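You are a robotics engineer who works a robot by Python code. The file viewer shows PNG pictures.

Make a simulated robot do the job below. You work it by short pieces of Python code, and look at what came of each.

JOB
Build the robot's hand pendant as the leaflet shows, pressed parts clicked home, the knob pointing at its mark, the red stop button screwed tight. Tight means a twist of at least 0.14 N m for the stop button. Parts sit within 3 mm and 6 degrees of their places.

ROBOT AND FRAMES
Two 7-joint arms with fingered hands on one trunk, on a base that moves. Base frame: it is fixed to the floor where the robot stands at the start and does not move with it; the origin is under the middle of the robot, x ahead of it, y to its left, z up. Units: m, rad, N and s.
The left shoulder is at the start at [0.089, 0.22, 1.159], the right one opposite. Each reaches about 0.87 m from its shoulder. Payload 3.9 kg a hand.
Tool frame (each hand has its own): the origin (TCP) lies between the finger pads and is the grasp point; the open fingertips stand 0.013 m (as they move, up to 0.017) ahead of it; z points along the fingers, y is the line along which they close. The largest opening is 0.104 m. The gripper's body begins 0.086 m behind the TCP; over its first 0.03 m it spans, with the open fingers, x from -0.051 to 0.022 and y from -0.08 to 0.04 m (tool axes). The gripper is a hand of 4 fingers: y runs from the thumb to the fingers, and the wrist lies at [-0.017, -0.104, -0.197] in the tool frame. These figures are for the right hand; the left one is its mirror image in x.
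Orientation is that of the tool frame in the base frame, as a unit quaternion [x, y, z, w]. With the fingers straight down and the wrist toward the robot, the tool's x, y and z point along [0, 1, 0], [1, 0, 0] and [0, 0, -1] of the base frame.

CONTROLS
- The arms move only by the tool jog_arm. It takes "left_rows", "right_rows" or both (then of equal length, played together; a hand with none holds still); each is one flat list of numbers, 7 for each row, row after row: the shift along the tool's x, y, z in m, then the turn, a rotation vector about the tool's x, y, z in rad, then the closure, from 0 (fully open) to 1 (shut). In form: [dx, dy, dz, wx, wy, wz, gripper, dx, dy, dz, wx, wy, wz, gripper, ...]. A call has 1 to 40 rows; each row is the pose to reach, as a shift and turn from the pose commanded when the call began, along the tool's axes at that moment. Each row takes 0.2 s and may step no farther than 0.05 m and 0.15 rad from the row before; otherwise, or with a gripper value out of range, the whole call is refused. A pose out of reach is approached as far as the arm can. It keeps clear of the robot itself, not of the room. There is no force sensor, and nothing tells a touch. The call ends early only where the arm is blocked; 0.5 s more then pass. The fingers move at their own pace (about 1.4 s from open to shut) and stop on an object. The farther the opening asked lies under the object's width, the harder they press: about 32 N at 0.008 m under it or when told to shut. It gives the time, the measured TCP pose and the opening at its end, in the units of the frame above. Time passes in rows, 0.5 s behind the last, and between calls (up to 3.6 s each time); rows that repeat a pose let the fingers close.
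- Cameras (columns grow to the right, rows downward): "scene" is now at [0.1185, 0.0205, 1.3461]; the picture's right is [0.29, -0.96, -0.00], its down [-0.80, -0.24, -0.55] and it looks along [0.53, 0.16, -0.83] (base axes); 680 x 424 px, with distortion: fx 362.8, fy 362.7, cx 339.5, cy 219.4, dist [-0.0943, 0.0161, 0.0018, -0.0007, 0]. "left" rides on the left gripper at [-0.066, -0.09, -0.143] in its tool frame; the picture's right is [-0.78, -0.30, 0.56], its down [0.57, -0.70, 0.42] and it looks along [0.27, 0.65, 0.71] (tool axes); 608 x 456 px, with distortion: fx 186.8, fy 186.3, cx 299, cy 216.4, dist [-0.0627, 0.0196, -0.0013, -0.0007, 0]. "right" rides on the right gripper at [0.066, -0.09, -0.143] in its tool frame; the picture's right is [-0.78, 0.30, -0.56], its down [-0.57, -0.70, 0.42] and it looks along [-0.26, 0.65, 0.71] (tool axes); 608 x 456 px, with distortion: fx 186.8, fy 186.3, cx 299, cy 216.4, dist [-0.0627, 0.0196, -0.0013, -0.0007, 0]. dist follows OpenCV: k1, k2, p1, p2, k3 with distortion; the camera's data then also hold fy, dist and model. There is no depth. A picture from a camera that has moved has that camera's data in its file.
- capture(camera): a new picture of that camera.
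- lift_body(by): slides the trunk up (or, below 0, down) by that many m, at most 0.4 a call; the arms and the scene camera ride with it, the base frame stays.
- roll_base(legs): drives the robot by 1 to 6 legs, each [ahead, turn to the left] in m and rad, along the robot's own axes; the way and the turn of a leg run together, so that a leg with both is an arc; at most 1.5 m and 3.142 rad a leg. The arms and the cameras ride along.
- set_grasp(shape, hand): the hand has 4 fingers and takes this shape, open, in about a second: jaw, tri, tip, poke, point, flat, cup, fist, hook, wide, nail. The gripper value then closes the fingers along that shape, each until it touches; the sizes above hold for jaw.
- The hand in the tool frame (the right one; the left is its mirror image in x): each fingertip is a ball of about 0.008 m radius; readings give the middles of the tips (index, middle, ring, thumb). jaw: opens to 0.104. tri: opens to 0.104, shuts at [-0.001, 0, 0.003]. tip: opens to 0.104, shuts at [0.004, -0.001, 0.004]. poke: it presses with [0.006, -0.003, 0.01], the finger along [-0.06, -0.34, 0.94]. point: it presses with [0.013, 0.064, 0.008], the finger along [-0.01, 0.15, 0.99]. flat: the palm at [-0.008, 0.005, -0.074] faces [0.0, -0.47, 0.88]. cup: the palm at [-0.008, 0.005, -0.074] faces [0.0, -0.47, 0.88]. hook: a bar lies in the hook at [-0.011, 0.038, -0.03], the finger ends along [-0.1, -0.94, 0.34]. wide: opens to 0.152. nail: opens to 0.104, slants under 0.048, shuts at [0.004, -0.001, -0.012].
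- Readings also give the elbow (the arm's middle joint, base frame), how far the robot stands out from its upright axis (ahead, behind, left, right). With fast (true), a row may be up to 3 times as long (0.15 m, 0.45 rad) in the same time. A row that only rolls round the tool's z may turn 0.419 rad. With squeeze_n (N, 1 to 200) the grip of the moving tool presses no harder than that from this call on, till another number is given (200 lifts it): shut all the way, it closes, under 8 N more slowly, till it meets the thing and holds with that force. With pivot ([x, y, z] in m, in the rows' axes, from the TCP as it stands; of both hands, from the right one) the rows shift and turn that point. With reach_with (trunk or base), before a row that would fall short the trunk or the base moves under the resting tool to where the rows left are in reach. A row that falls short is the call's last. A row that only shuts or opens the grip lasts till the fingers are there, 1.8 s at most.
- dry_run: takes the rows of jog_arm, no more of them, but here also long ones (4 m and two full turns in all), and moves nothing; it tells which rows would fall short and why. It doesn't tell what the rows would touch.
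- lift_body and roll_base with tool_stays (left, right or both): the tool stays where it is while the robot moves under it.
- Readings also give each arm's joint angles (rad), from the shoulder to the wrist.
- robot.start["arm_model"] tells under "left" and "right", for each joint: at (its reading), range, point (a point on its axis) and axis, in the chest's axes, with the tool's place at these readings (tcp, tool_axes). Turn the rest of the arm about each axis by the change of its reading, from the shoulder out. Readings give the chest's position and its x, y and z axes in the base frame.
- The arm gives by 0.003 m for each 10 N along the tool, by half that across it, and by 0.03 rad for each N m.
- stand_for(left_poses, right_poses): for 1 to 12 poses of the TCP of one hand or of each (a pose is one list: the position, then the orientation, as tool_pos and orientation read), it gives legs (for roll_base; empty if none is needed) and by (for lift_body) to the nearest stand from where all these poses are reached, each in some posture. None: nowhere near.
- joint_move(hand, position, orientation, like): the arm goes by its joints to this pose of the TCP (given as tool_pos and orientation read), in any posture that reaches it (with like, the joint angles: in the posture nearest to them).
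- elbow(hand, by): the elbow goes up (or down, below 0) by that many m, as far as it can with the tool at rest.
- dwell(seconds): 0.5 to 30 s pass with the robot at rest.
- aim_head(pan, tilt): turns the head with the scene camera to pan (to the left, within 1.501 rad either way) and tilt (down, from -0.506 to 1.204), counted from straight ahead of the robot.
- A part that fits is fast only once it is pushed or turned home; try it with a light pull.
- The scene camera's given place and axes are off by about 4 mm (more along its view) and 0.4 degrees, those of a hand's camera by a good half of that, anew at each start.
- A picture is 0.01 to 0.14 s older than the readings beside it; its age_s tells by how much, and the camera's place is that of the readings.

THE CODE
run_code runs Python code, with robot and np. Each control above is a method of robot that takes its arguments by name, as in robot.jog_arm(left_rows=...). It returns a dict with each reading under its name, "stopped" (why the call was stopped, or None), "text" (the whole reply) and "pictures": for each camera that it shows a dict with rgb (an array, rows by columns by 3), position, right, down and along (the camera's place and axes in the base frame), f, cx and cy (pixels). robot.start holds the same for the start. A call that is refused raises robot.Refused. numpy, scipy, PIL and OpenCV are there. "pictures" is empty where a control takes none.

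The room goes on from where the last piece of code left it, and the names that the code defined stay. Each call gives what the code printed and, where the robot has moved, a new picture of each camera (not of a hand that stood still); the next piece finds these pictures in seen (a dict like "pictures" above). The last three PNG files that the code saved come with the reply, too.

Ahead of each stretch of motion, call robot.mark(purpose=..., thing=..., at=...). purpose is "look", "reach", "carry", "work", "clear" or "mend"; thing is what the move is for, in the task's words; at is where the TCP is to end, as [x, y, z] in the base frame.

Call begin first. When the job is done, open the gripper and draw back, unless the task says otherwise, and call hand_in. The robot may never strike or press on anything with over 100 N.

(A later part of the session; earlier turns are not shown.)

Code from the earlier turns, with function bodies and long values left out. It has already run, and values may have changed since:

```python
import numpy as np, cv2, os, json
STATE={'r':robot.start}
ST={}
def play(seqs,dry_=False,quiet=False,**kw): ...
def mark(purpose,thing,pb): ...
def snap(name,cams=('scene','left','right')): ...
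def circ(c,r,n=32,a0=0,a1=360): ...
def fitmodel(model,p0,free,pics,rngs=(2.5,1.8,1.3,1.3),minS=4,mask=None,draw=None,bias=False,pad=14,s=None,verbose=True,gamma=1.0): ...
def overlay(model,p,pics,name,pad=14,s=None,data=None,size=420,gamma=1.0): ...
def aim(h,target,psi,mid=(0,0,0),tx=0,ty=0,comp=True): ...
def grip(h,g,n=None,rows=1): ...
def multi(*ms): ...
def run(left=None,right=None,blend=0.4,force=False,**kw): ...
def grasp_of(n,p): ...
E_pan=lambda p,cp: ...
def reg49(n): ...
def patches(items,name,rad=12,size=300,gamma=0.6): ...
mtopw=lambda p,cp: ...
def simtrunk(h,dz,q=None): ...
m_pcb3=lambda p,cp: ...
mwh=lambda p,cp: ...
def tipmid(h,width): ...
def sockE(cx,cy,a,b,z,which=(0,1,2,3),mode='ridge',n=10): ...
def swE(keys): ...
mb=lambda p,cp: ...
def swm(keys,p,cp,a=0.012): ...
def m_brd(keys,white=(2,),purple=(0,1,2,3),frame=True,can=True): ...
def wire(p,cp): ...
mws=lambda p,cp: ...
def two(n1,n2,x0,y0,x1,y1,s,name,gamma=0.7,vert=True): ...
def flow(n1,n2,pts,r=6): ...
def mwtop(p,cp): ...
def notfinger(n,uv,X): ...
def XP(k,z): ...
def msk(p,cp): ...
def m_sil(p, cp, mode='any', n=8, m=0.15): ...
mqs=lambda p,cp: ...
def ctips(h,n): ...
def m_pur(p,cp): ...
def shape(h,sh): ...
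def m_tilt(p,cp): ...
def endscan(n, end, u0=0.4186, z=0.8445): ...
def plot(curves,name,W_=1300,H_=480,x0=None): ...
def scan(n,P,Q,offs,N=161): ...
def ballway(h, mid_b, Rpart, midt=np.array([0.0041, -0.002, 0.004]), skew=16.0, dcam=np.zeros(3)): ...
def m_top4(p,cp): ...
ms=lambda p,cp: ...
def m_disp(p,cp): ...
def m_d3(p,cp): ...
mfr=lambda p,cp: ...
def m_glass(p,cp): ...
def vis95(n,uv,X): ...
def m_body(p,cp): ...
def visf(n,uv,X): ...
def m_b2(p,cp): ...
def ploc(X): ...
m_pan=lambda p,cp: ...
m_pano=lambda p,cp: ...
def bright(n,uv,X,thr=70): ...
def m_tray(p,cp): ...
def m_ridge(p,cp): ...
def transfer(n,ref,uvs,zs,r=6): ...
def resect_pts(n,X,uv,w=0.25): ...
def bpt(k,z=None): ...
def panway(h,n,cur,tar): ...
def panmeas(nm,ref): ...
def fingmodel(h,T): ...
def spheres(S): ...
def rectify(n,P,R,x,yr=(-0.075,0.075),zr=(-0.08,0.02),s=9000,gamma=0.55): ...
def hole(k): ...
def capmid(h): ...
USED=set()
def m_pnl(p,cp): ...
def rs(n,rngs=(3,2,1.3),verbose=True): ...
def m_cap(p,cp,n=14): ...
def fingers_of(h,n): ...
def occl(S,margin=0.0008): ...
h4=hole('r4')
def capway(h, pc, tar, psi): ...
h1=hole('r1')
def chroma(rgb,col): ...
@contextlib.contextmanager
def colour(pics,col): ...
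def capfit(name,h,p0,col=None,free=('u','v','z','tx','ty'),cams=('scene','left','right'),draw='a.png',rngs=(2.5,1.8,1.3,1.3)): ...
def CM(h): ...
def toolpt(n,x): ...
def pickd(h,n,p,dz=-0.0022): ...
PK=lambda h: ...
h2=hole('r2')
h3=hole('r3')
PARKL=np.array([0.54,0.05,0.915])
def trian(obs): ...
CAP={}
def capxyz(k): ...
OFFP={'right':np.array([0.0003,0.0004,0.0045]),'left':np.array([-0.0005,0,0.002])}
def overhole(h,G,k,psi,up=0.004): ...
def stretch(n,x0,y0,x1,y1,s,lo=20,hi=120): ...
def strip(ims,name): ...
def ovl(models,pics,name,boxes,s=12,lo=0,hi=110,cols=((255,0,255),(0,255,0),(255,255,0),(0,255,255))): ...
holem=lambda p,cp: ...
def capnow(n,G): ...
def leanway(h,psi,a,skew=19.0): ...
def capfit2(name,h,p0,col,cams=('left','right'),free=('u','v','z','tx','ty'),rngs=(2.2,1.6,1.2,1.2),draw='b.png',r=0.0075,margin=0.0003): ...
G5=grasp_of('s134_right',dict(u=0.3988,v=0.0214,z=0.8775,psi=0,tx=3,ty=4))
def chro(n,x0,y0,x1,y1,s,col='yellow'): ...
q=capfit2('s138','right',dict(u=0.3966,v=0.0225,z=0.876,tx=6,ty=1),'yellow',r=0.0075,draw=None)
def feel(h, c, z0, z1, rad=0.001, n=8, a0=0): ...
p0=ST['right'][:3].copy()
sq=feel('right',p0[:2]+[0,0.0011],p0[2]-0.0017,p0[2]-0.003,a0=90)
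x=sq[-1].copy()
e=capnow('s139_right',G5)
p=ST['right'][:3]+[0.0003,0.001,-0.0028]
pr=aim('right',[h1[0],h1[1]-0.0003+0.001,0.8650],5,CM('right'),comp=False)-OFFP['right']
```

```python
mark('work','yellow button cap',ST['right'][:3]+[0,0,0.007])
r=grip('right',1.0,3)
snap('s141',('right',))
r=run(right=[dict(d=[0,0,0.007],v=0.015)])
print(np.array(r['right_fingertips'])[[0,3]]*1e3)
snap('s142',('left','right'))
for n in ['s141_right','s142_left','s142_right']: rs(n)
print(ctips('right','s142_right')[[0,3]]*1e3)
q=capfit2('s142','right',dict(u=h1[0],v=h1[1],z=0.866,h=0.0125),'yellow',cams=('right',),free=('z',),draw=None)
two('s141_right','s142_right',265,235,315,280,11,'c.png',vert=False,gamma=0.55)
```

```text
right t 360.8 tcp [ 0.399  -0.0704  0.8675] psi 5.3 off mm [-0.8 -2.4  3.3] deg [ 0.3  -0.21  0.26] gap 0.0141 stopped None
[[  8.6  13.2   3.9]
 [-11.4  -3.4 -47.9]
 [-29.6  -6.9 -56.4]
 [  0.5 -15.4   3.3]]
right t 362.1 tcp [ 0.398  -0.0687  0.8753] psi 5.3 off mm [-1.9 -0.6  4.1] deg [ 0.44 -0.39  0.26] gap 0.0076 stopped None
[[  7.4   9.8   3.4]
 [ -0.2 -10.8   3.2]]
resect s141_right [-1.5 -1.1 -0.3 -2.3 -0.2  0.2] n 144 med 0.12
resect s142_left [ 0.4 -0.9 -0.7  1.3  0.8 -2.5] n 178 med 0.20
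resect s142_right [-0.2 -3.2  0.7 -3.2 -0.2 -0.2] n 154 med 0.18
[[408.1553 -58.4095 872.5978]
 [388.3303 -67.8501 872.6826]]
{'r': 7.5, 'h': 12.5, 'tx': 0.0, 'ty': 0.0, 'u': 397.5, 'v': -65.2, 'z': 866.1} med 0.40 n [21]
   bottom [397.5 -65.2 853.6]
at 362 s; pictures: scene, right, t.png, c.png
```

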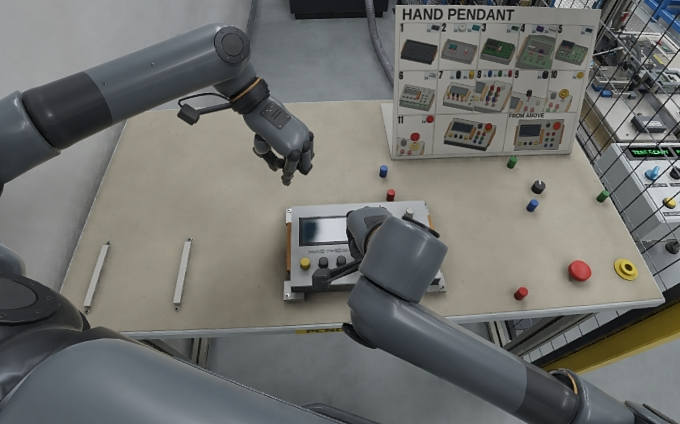

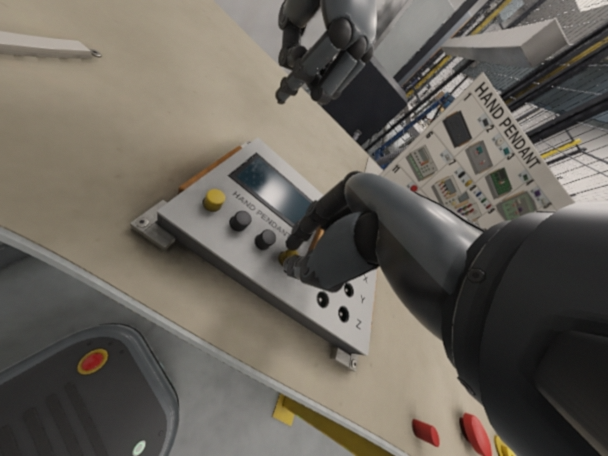

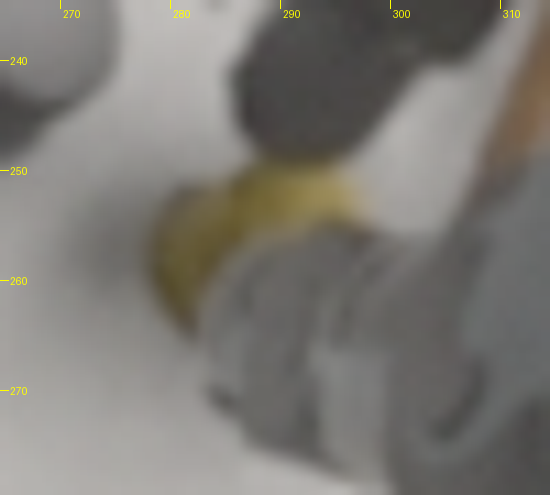

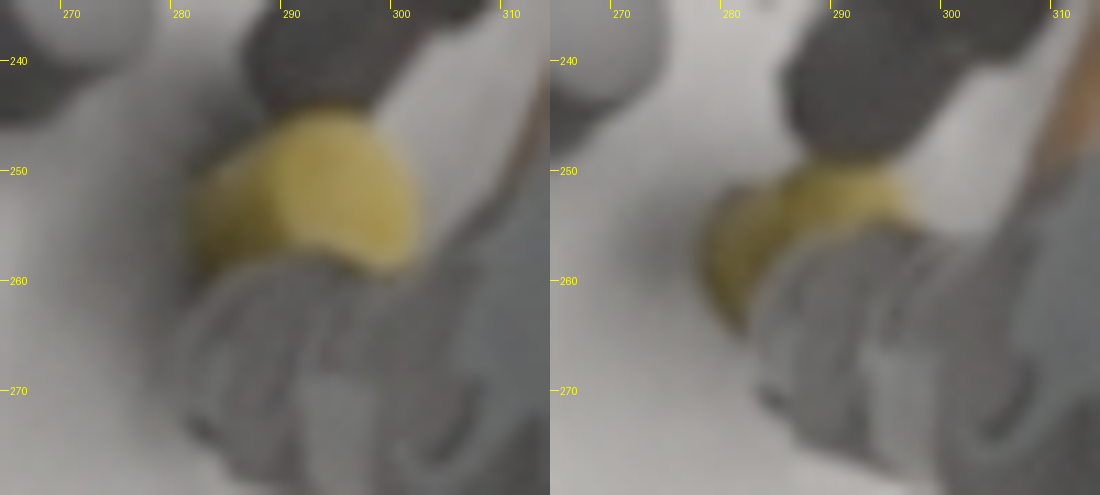

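```python
tipL=np.array(STATE['r']['left_fingertips'][0]);print(tipL*1e3)
PSL=-140
def pokeat(k,z=0.867+0.0095,psi=None):
    H=hole(k);return aim('left',[H[0],H[1],z],PSL if psi is None else psi,tipL,comp=False)-OFFP['left']
pr=aim('right',capxyz('red2')+[0,0,-0.0022+0.012],20,CM('right'))
pl=pokeat('r4')+[0,0,0.005]
mark('reach','red button cap',pr)
r=run(right=[dict(d=[0,0,0.025],v=0.1),dict(p=pr+[0.005,0.02,0.055],psi=20,g=0.77,v=0.22),dict(p=pr+[0,0,0.015],v=0.12),dict(p=pr,v=0.06)],
      left=[dict(d=[0,0,0],t=0.8),dict(p=pl+[0,0,0.015],psi=PSL,v=0.15),dict(p=pl,v=0.05)])
snap('s143')
for c in ['scene','left','right']: rs('s143_'+c)
print(ctips('left','s143_left')[0]*1e3,h4*1e3)
pk=capfit('s143','right',CAP['red2'],'red',free=('u','v'),cams=('scene','right'),draw='b.png')
print(pickd('right','s143_right',pk)*1e3)
```

```text
[-6.4 -0.5  3.8]
left t 365.2 tcp [0.4011 0.0194 0.8842] psi -139.9 off mm [ 0.1 -0.2  0.9] deg [0.07 0.09 0.11] gap 0.0 stopped None
right t 365.2 tcp [ 0.3369 -0.3453  0.856 ] psi 20.2 off mm [ 0.  -2.   3.3] deg [ 0.4  -0.25  0.19] gap 0.0231 stopped None
resect s143_scene [-0.5 -0.5  0.1 -0.2 -0.5  4.6] n 195 med 0.10
resect s143_left [-0.1  0.1 -0.9  1.7  2.4  0.3] n 108 med 0.10
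resect s143_right [-1.8 -1.3  0.6  0.7  0.6  1.4] n 177 med 0.12
[397.3191  25.8453 881.3471] [396.7769  24.7668 853.6   ]
{'r': 7.5, 'h': 22.0, 'tx': 0.0, 'ty': 0.0, 'u': 334.0, 'v': -339.9, 'z': 842.7} med 0.31 n [40, 32]
bottom [ 334.0227 -339.8733  820.7   ]
[ -0.4006   0.1855 -11.3048]
at 365 s; pictures: scene, right, left, b.png
```

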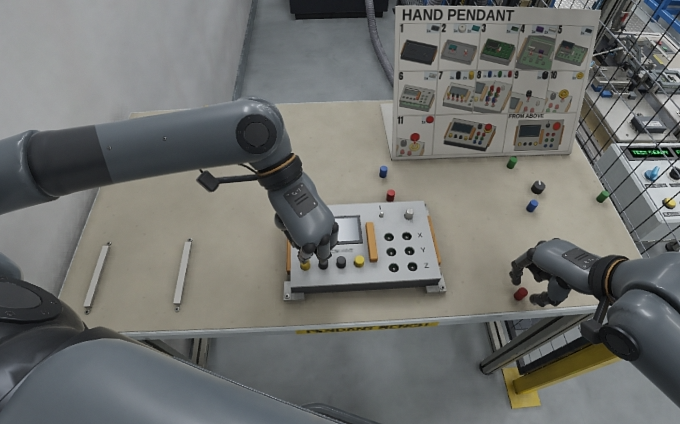

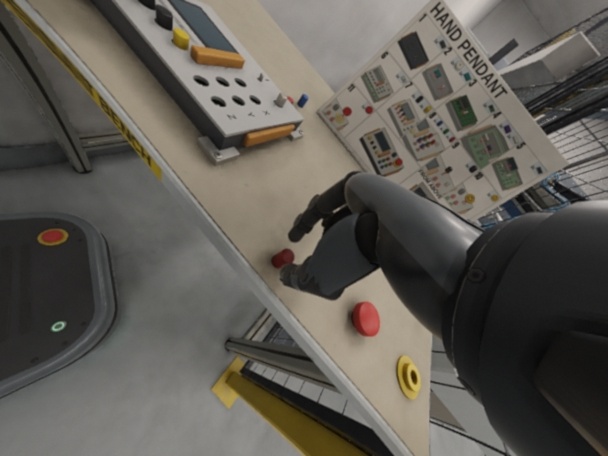

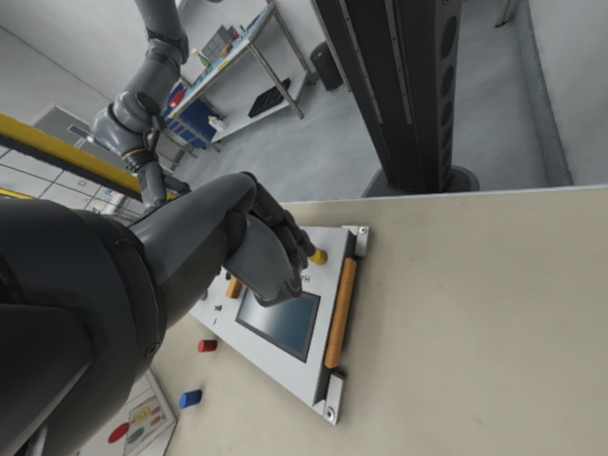

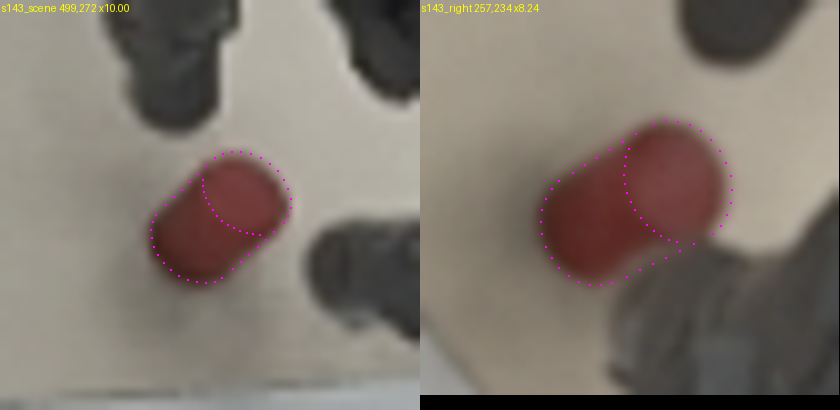

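```python
corr=np.array([-0.002,-0.0023,0])
dR=np.array([-0.0004,0.0004,-0.0113])
for i,(k,nm) in enumerate((('r4','yellow'),('r3','black'),('r2','black'))):
    pt=pokeat(k)+corr
    mark('work',nm+' button cap',pt+[0,0,-0.0105])
    w=[] if i==0 else [dict(z=pt[2]+0.008,v=0.06),dict(p=pt+[0,0,0.008],v=0.08)]
    w+=[dict(p=pt+[0,0,0.002],v=0.04),dict(p=pt+[0,0,-0.0105],v=0.018)]
    kw={}
    if i==0:kw=dict(right=[dict(d=dR,v=0.04)])
    if i==1:kw=dict(right=[dict(g=1.0,t=0.2)],squeeze_n=10)
    r=run(left=w,blend=0.2,**kw);print(np.array(r['left_fingertips'][0])*1e3)
    snap('s144'+k,('left',));rs('s144'+k+'_left');print(ctips('left','s144'+k+'_left')[0]*1e3,hole(k)*1e3)
print(np.array(r['right_fingertips'])[[0,3]]*1e3)
snap('s145',('scene','right'))
for c in ['scene','right']: rs('s145_'+c)
pk=capfit('s145','right',CAP['red2'],'red',free=('u','v'),cams=('scene','right'),draw='b.png')
G6=grasp_of('s145_right',dict(pk,psi=0));print(G6[1]*1e3)
```

```text
left t 367.2 tcp [0.3959 0.0152 0.8769] psi -140.0 off mm [-3.1 -2.1  9.1] deg [-0.09  0.07 -0.  ] gap 0.0 stopped None
right t 367.2 tcp [ 0.3375 -0.3432  0.843 ] psi 19.9 off mm [ 1.  -0.3  1.6] deg [ 0.48 -0.33 -0.07] gap 0.0231 stopped None
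[-7.1 -0.9  2.7]
resect s144r4_left [ 0.1  0.1 -1.   1.5  1.9  0. ] n 111 med 0.11
[392.233   22.6454 874.953 ] [396.7769  24.7668 853.6   ]
left t 369.5 tcp [ 0.3955 -0.0148  0.8771] psi -140.0 off mm [-3.9 -2.1  9.3] deg [-0.03  0.16 -0.  ] gap 0.0 stopped None
right t 369.5 tcp [ 0.3375 -0.3423  0.844 ] psi 19.9 off mm [1.  0.6 2.6] deg [ 0.56 -0.41 -0.07] gap 0.0115 stopped None
[-7.1 -0.9  2.7]
resect s144r3_left [ 0.1  0.5 -0.2  0.8  1.   0.4] n 124 med 0.18
[391.8086  -7.5695 874.8104] [397.1069  -5.2264 853.6   ]
left t 371.8 tcp [ 0.3968 -0.0438  0.8746] psi -140.0 off mm [-2.8 -1.1  6.8] deg [-0.03  0.16 -0.  ] gap 0.0 stopped None
[-7.1 -0.9  2.7]
resect s144r2_left [ 0.2 -0.3 -0.3  1.1  0.7  0. ] n 125 med 0.11
[391.9403 -37.1759 872.6066] [397.3144 -35.2165 853.6   ]
[[  7.8  11.5   4.4]
 [  0.  -14.1   3. ]]
resect s145_scene [-0.4 -0.4 -0.6 -0.3 -1.   2. ] n 199 med 0.10
resect s145_right [-1.8 -1.   0.6  0.2  1.4 -0.5] n 172 med 0.11
{'r': 7.5, 'h': 22.0, 'tx': 0.0, 'ty': 0.0, 'u': 336.1, 'v': -339.4, 'z': 842.7} med 0.34 n [23, 21]
bottom [ 336.0636 -339.3721  820.7   ]
[ 1.9372 -0.4634  1.235 ]
at 372 s; pictures: scene, right, left, b.png
```

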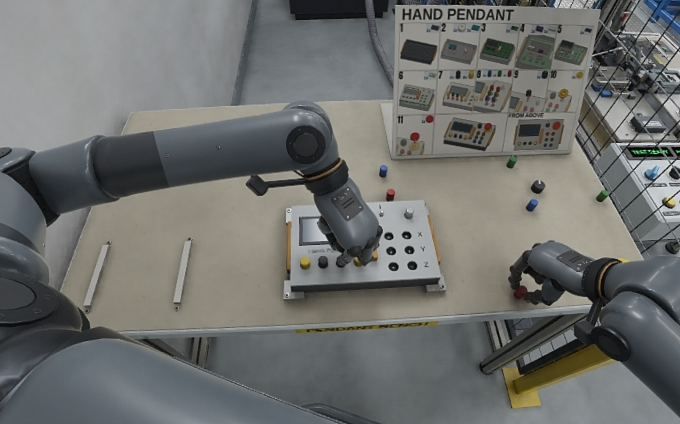

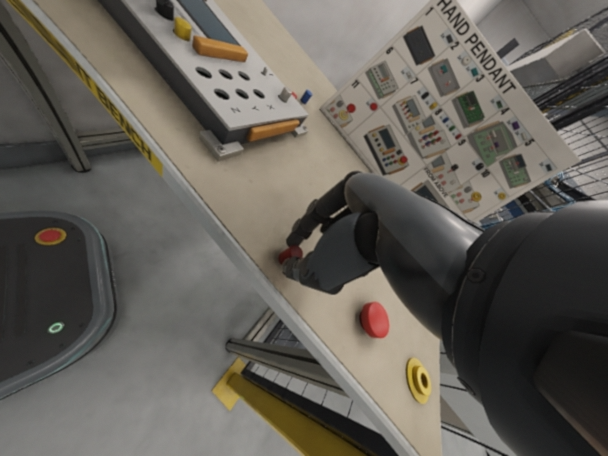

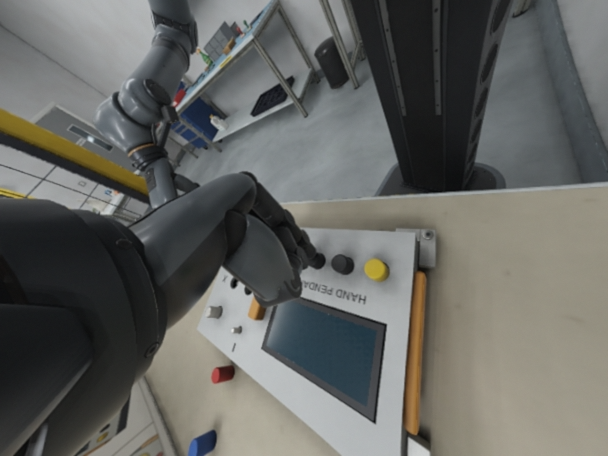

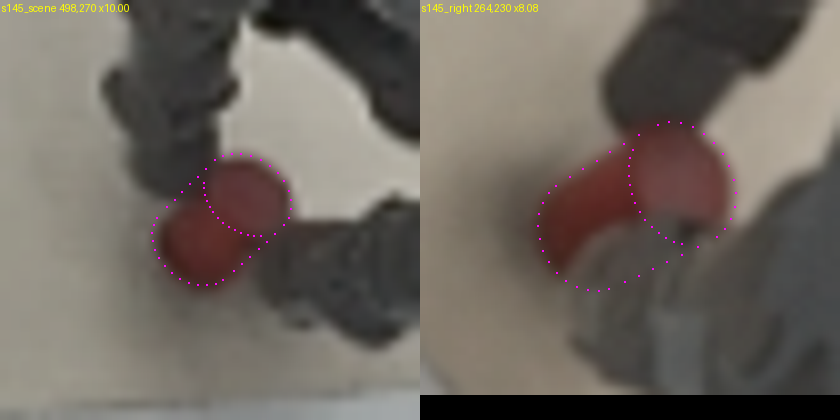

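```python
mark('clear','black button cap',ST['left'][:3]+[0.02,-0.005,0.045])
r=run(left=[dict(d=[0,0,0.02],v=0.06),dict(d=[0.02,-0.005,0.025],v=0.1)])
snap('s146')
for c in ['scene','left','right']: rs('s146_'+c)
def heights(name,keys,cams=('scene','left'),draw='a.png',h='left',size=700):
    pics=[name+'_'+c for c in cams];mk=occl(fingers_of(h,name+'_'+h));Q=[]
    for k in keys:
        H=hole(k);print(k,end=' ')
        Q.append(fitmodel(m_cap,dict(u=H[0],v=H[1],z=0.866,r=0.0073,h=0.012,tx=0,ty=0),['u','v','z'],pics,mask=mk,rngs=(2.2,1.6,1.2,1.2)))
    if draw:overlay(multi(*[(m_cap,q) for q in Q]),{},pics,draw,size=size,gamma=0.7)
    return Q
Q=heights('s146',['r4','r3','r2','r1'])
```

```text
left t 373.2 tcp [ 0.4182 -0.0476  0.9139] psi -140.0 off mm [-1.4  0.2  1.1] deg [ 0.07  0.09 -0.  ] gap 0.0 stopped None
resect s146_scene [-0.5 -0.3 -0.2 -0.4 -0.7  1.4] n 208 med 0.10
resect s146_left [ 0.8 -0.2 -1.2  1.1  0.7 -0.1] n 115 med 0.10
resect s146_right [-1.2 -2.7  0.4  0.2  0.5 -1.5] n 172 med 0.11
r4 {'u': 398.1, 'v': 24.8, 'z': 866.7, 'r': 7.3, 'h': 12.0, 'tx': 0.0, 'ty': 0.0} med 0.31 n [44, 49]
r3 {'u': 398.2, 'v': -5.8, 'z': 867.7, 'r': 7.3, 'h': 12.0, 'tx': 0.0, 'ty': 0.0} med 0.19 n [42, 42]
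r2 {'u': 398.3, 'v': -35.8, 'z': 866.2, 'r': 7.3, 'h': 12.0, 'tx': 0.0, 'ty': 0.0} med 0.19 n [47, 45]
r1 {'u': 398.7, 'v': -66.1, 'z': 864.6, 'r': 7.3, 'h': 12.0, 'tx': 0.0, 'ty': 0.0} med 0.27 n [52, 25]
at 373 s; pictures: scene, left, a.png
```

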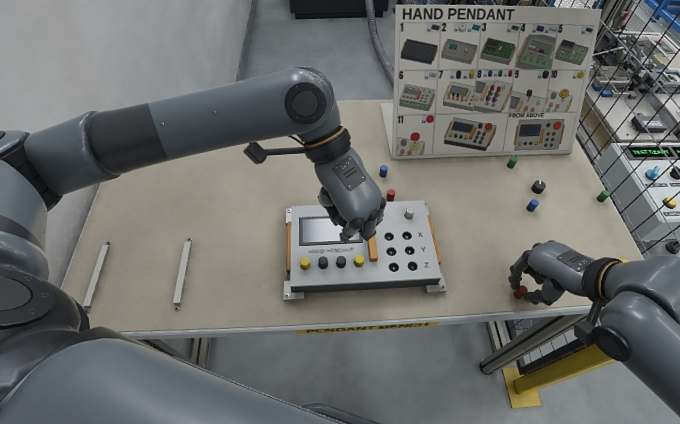

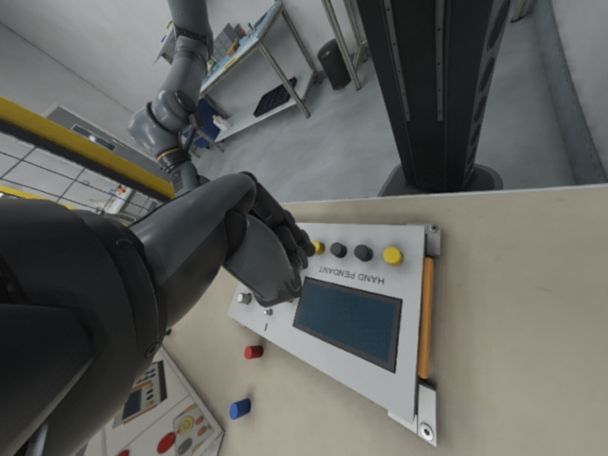

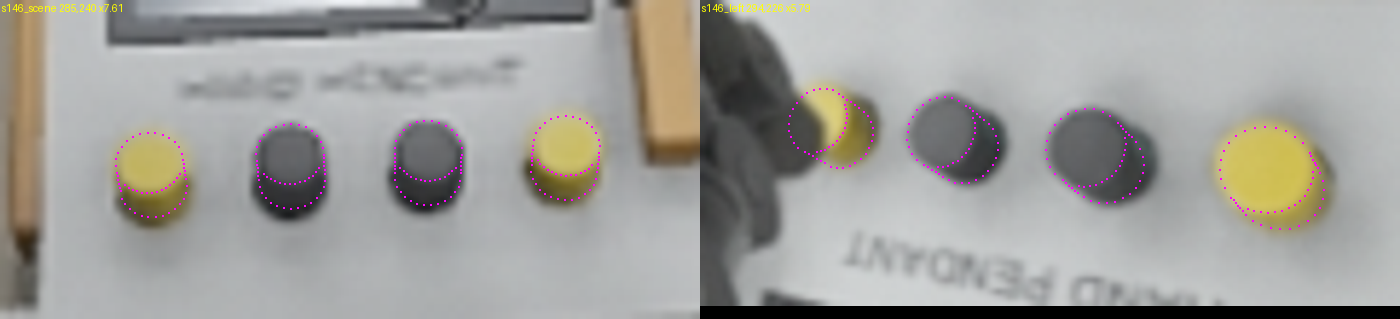

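```python
def m_top(p,cp):return [circ([p['u'],p['v'],p['z']],p['r'],28)+('any',)]
COL=dict(r1='yellow',r4='yellow',r2=None,r3=None,n1='red',f1='red',n2='green',f2='green',n3='blue',f3='blue')
def heights(name,keys,cams=('scene','left'),draw='a.png',h='left',size=700,z0=0.8662,free=('u','v','z'),S=None):
    pics=[name+'_'+c for c in cams];mk=occl(S if S is not None else fingers_of(h,name+'_'+h));Q=[]
    for k in keys:
        H=hole(k);print(k,end=' ');p0=dict(u=H[0],v=H[1],z=z0,r=0.0074)
        f=lambda:fitmodel(m_top,p0,list(free),pics,mask=mk,rngs=(1.8,1.4,1.1,1.1),minS=2.5)
        if COL[k]:
            with colour(pics,COL[k]):Q.append(f())
        else:Q.append(f())
    if draw:overlay(multi(*[(m_top,q) for q in Q]),{},pics,draw,size=size,gamma=0.7)
    return Q
Q=heights('s132',['r3','r2','r1'],draw=None,S=[])
Q=heights('s146',['r4','r3','r2','r1'])
Q=heights('s146',['r4','r3','r2','r1'],cams=('scene','left','right'),draw='b.png',size=500)
```

```text
r3 {'u': 397.0, 'v': -6.2, 'z': 867.4, 'r': 7.4} med 0.10 n [27, 26]
r2 {'u': 397.7, 'v': -35.5, 'z': 867.3, 'r': 7.4} med 0.10 n [26, 25]
r1 {'u': 397.7, 'v': -65.9, 'z': 865.2, 'r': 7.4} med 0.21 n [26, 28]
r4 {'u': 397.5, 'v': 24.5, 'z': 867.2, 'r': 7.4} med 0.20 n [28, 19]
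r3 {'u': 398.1, 'v': -5.6, 'z': 867.8, 'r': 7.4} med 0.12 n [27, 25]
r2 {'u': 398.2, 'v': -35.6, 'z': 866.5, 'r': 7.4} med 0.11 n [26, 26]
r1 {'u': 398.1, 'v': -65.5, 'z': 865.1, 'r': 7.4} med 0.19 n [26, 12]
r4 {'u': 397.5, 'v': 24.5, 'z': 867.2, 'r': 7.4} med 0.20 n [28, 19, 0]
r3 {'u': 398.1, 'v': -5.6, 'z': 867.8, 'r': 7.4} med 0.12 n [27, 25, 0]
r2 {'u': 398.1, 'v': -35.5, 'z': 866.6, 'r': 7.4} med 0.18 n [26, 26, 2]
r1 {'u': 398.3, 'v': -65.6, 'z': 865.6, 'r': 7.4} med 0.24 n [26, 12, 19]
at 373 s; pictures: a.png, b.png
```

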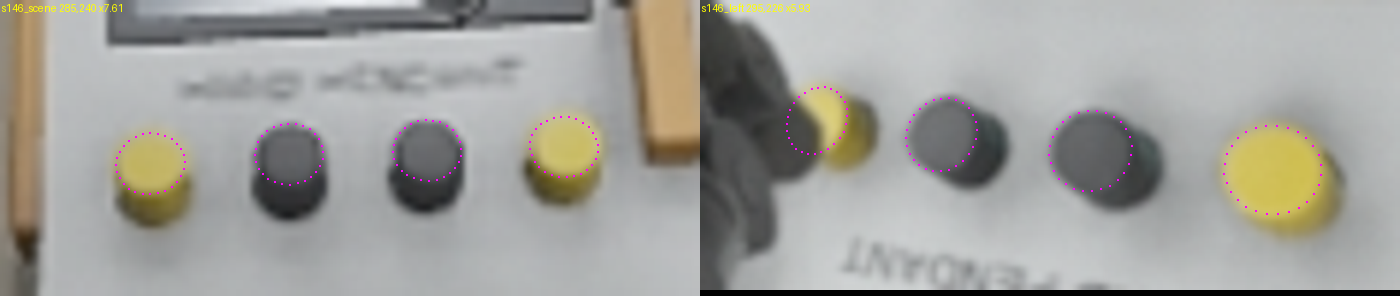

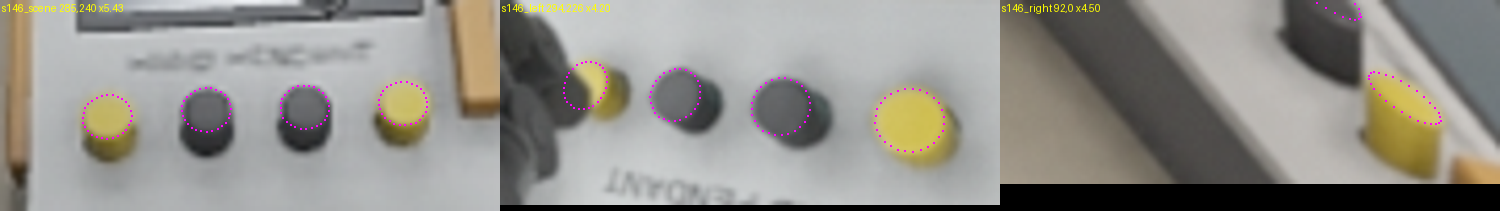

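```python
patches([('s143_left',[h4[0],h4[1],0.867]),('s144r4_left',[h4[0],h4[1],0.867]),('s144r3_left',[h3[0],h3[1],0.867]),('s144r2_left',[h2[0],h2[1],0.867])],'a.png',rad=16,size=380,gamma=0.55)
patches([('s143_scene',[h4[0],h4[1],0.867]),('s145_scene',[h2[0],h2[1],0.867]),('s145_right',[h2[0],h2[1],0.867]),('s146_right',[h2[0],h2[1],0.867])],'b.png',rad=16,size=380,gamma=0.55)
```

```text
at 373 s; pictures: a.png, b.png
```

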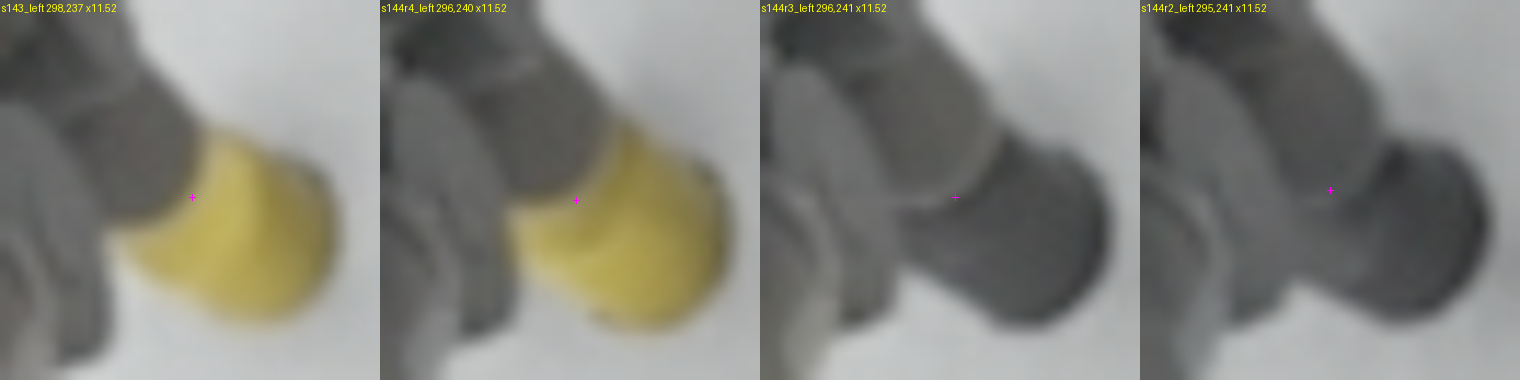

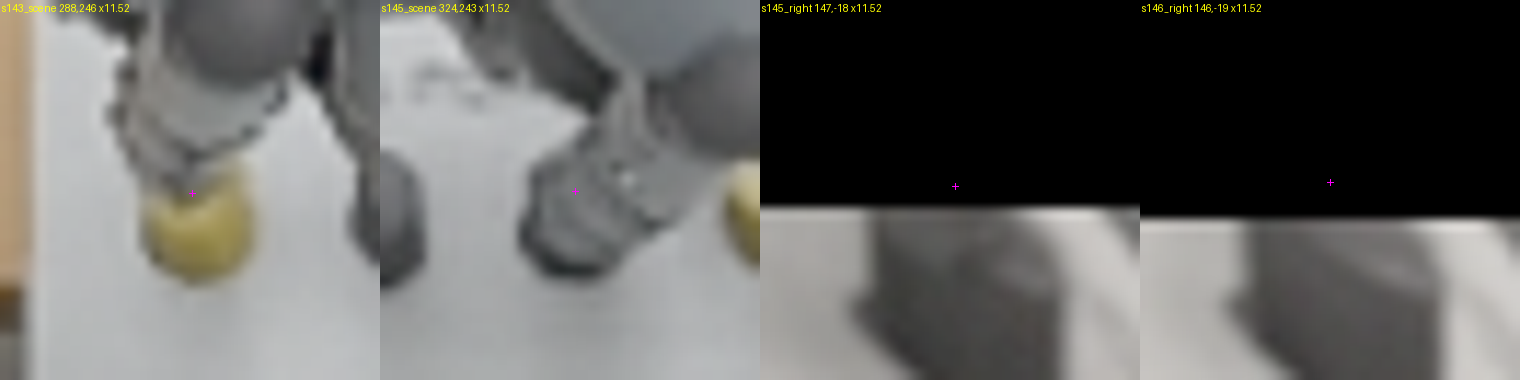

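```python
corr=np.array([0.0015,-0.0005,0])
pt=pokeat('r2')+corr
mark('mend','black button cap',pt+[0,0,-0.012])
r=run(left=[dict(p=pt+[0,0,0.008],v=0.1),dict(p=pt+[0,0,0.001],v=0.04),dict(p=pt+[0,0,-0.003],v=0.015)],blend=0.2);print(np.array(r['left_fingertips'][0])*1e3)
snap('s147',('left',));rs('s147_left');print(ctips('left','s147_left')[0]*1e3,h2*1e3)
patches([('s147_left',[h2[0],h2[1],0.866]),('s144r2_left',[h2[0],h2[1],0.866])],'a.png',rad=16,size=500,gamma=0.55)
```

```text
left t 374.5 tcp [ 0.4017 -0.0415  0.8785] psi -140.0 off mm [-1.3 -0.6  3.2] deg [ 0.07  0.09 -0.  ] gap 0.0 stopped None
[-7.1 -0.9  3.8]
resect s147_left [ 0.1  0.2 -0.7  0.6  1.4 -0.5] n 120 med 0.11
[397.9893 -34.5338 874.7532] [397.3144 -35.2165 853.6   ]
at 375 s; pictures: scene, left, a.png
```

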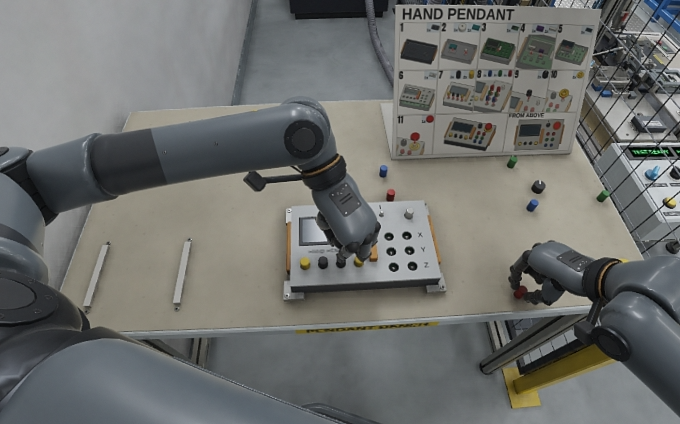

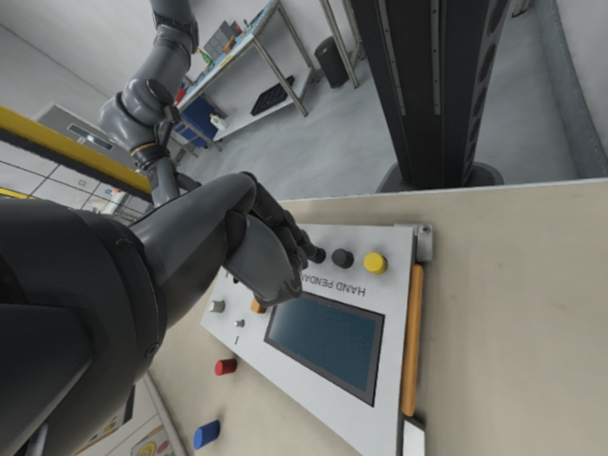

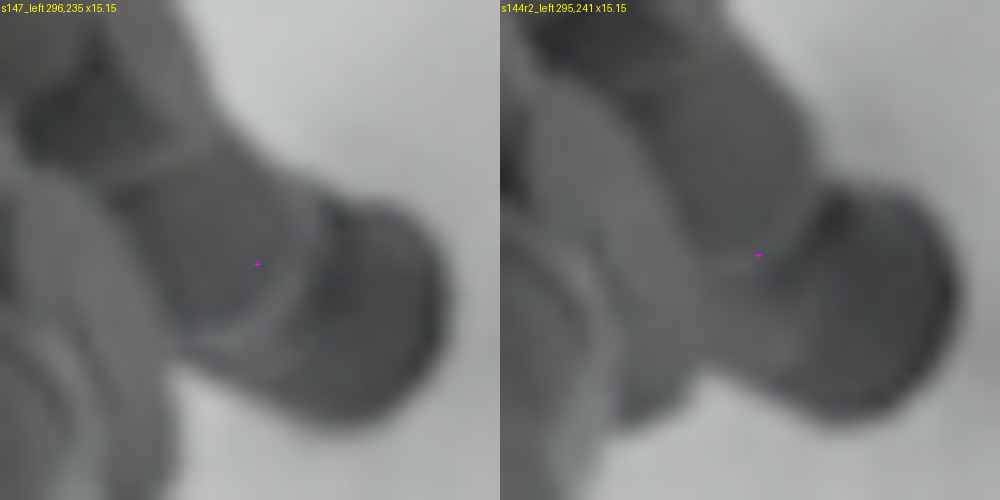

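```python
for i,(k,nm) in enumerate((('r2','black'),('r3','black'),('r4','yellow'))):
    pt=pokeat(k)+corr
    mark('work',nm+' button cap',pt+[0,0,-0.0125])
    w=[] if i==0 else [dict(z=pt[2]+0.007,v=0.06),dict(p=pt+[0,0,0.007],v=0.08),dict(p=pt+[0,0,0.001],v=0.04)]
    w+=[dict(p=pt+[0.0005,0,-0.0125],v=0.016)]
    r=run(left=w,blend=0.2);print(np.array(r['left_fingertips'][0])*1e3)
    snap('s148'+k,('left',));rs('s148'+k+'_left');print(ctips('left','s148'+k+'_left')[0]*1e3,hole(k)*1e3)
patches([('s148'+k+'_left',hole(k)+[0,0,0.012]) for k in('r2','r3','r4')],'a.png',rad=16,size=450,gamma=0.55)
```

```text
left t 375.5 tcp [ 0.4008 -0.0428  0.8781] psi -140.0 off mm [-2.7 -1.9 12.3] deg [-0.03  0.16 -0.  ] gap 0.0 stopped None
[-7.8 -2.2  2.6]
resect s148r2_left [ 0.6  0.2 -0.5  1.8  0.5  0.1] n 120 med 0.10
[396.8544 -34.2887 875.2308] [397.3144 -35.2165 853.6   ]
left t 378.0 tcp [ 0.3993 -0.0124  0.8775] psi -140.1 off mm [-4.1 -1.5 11.7] deg [-0.03  0.16 -0.11] gap 0.0 stopped None
[-7.8 -2.2  2.6]
resect s148r3_left [ 0.4  0.6 -0.4  0.2  0.8 -1.4] n 114 med 0.10
[396.5494  -4.4416 875.0728] [397.1069  -5.2264 853.6   ]
left t 380.2 tcp [0.4013 0.0185 0.8771] psi -140.1 off mm [-1.7 -0.5 11.3] deg [ 0.07  0.09 -0.11] gap 0.0 stopped None
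[-7.8 -2.2  2.6]
resect s148r4_left [ 0.  -0.4 -0.   3.1  0.2 -2.7] n 100 med 0.10
[395.8927  25.7755 875.2185] [396.7769  24.7668 853.6   ]
at 380 s; pictures: scene, left, a.png
```

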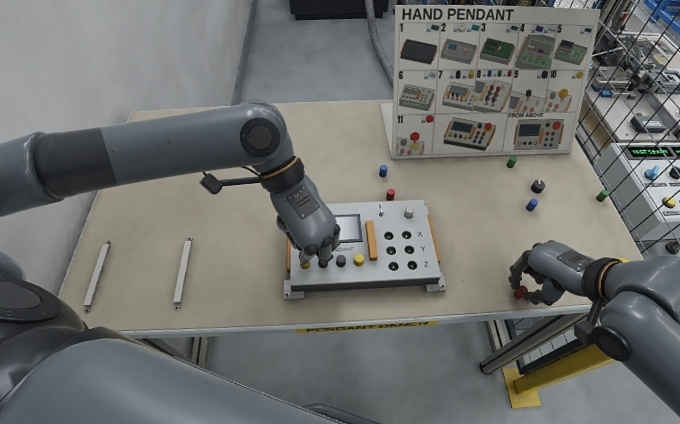

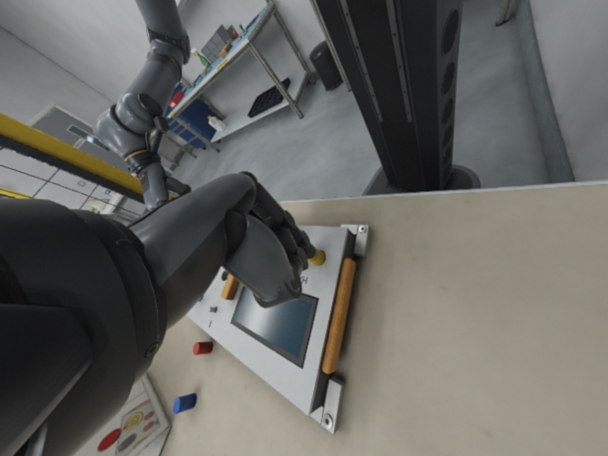

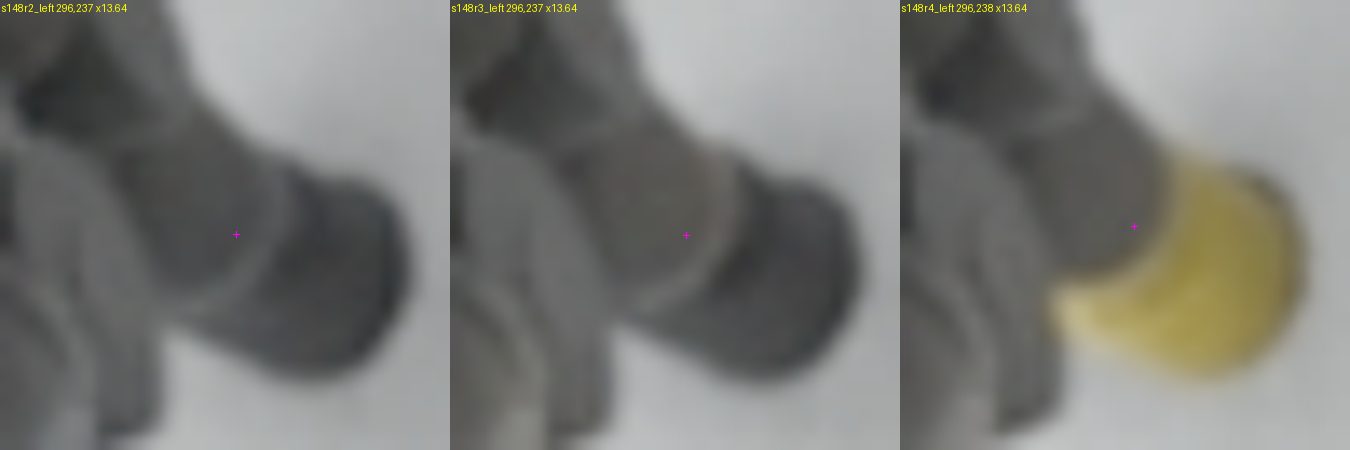

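```python
mark('clear','yellow button cap',PARKL)
r=run(left=[dict(d=[0,0,0.022],v=0.06),dict(d=[0.02,0.003,0.022],v=0.15),dict(p=PARKL,psi=-120,v=0.2)])
snap('s149')
for c in ['scene','left','right']: rs('s149_'+c)
Q=heights('s149',['r4','r3','r2','r1'])
two('s132_left','s149_left',300,145,375,190,10,'b.png',vert=True)
```

```text
left t 382.3 tcp [0.5407 0.0497 0.9177] psi -120.2 off mm [ 0.7 -0.3  2.7] deg [-0.16  0.46 -0.23] gap 0.0 stopped None
resect s149_scene [-0.4 -0.4 -0.3 -0.9 -0.9  0.4] n 229 med 0.10
resect s149_left [ 0.3 -0.3 -0.   2.   1.  -0.7] n 211 med 0.20
resect s149_right [-1.5 -2.   1.   0.7  0.8 -0.9] n 171 med 0.11
r4 {'u': 397.9, 'v': 24.4, 'z': 865.5, 'r': 7.4} med 0.19 n [25, 27]
r3 {'u': 398.1, 'v': -5.6, 'z': 866.2, 'r': 7.4} med 0.10 n [25, 25]
r2 {'u': 398.3, 'v': -35.6, 'z': 866.2, 'r': 7.4} med 0.10 n [26, 26]
r1 {'u': 398.6, 'v': -65.7, 'z': 865.2, 'r': 7.4} med 0.20 n [27, 28]
at 382 s; pictures: scene, left, a.png, t.png, b.png
```

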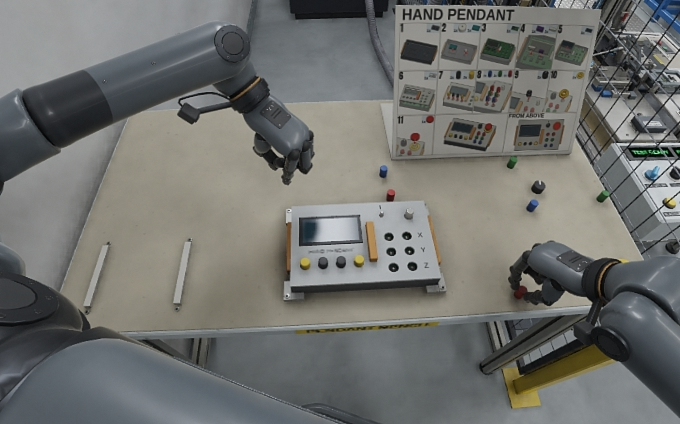

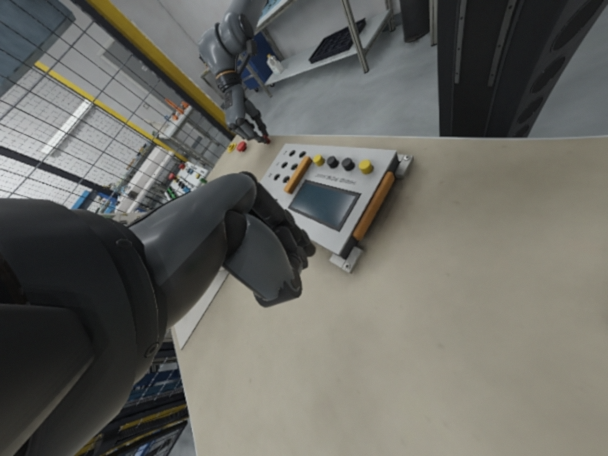

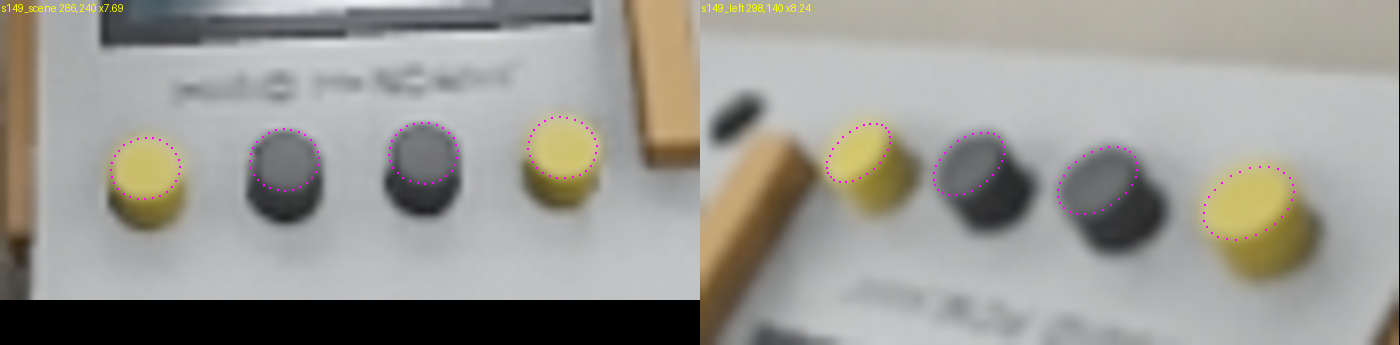

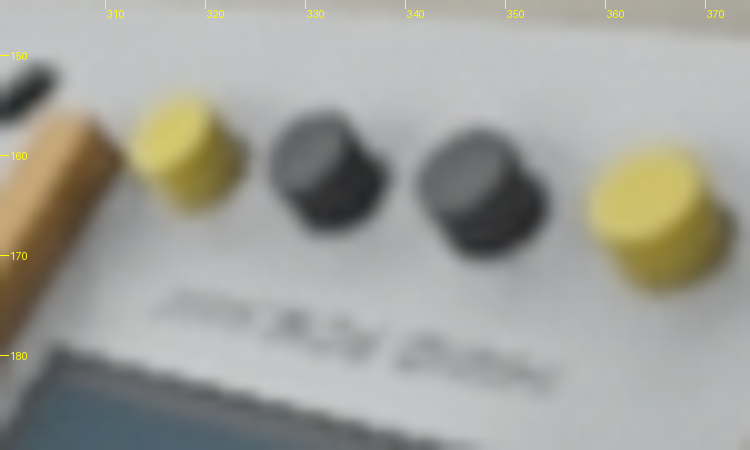

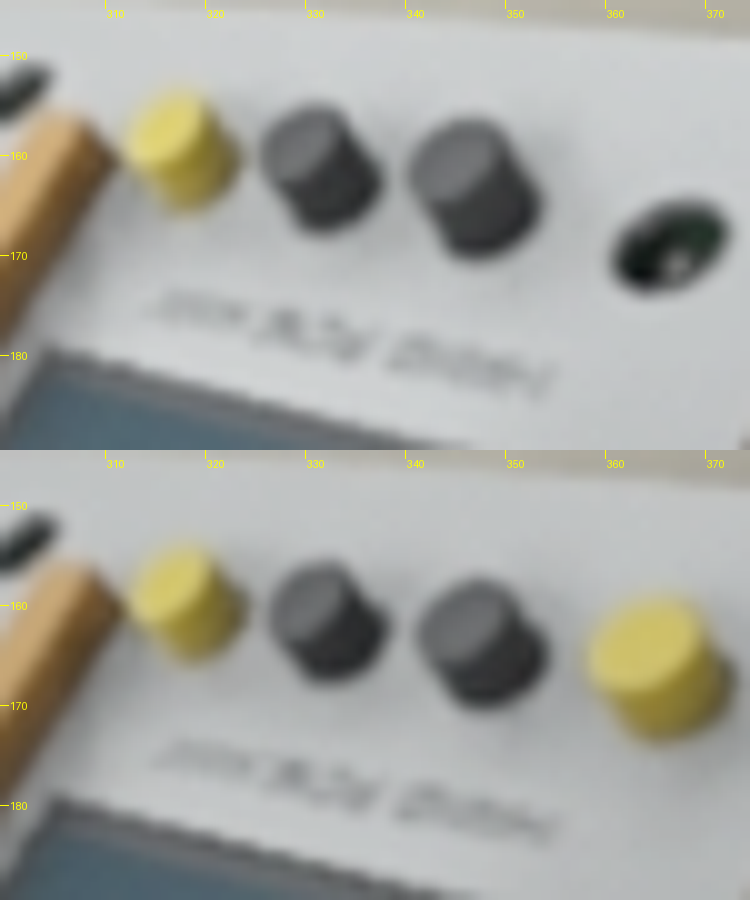

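```python
OFFP['right']=np.array([-0.0005,-0.0003,0.004])
p1=overhole('right',G6,'f1',22,up=0.003)
mark('carry','red button cap',p1)
r=run(right=[dict(d=[0,0,0.02],v=0.08),dict(d=[0.003,0.008,0.04],v=0.15),dict(p=p1+[0,0,0.02],psi=22,v=0.2),dict(p=p1,v=0.06)])
def hover(name,k,G,col,h='right',cams=('scene','left','right')):
    snap(name,cams);USED.add(k)
    for c in cams: rs(name+'_'+c,verbose=False)
    e=capnow(name+'_'+h,G);H=hole(k)
    q=capfit2(name,h,dict(u=e['u'],v=e['v'],z=e['z']),col,cams=cams,draw=None,r=0.0074)
    T=ctips(h,name+'_'+h);print('ballmid',np.round((T[0]+T[3])*500,1),'hole',np.round(H*1e3,1),'foot to hole',np.round((H-q['_b'])*1e3,1))
    overlay(multi((m_cap,q),(holem,dict(c=H))),{},[name+'_'+c for c in cams],'a.png',gamma=0.7,size=480)
    return q
q=hover('s150','f1',G6,'red')
```

```text
right t 385.6 tcp [ 0.4446 -0.156   0.8796] psi 21.9 off mm [-3.1  0.2  3.8] deg [ 0.16 -0.16 -0.07] gap 0.0113 stopped None
carried top [ 445.2 -153.1  878.9] tilt -0.2 0.3 bottom [ 445.  -153.1  856.9]
{'r': 7.4, 'h': 22.0, 'tx': -3.05, 'ty': -1.03, 'u': 444.3, 'v': -152.7, 'z': 879.2} med 0.20 n [30, 28, 25]
   bottom [ 444.7 -153.9  857.2]
ballmid [ 443.6 -151.4  877. ] hole [ 446.1 -154.9  853.6] foot to hole [ 1.4 -1.  -3.6]
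at 386 s; pictures: scene, right, a.png
```

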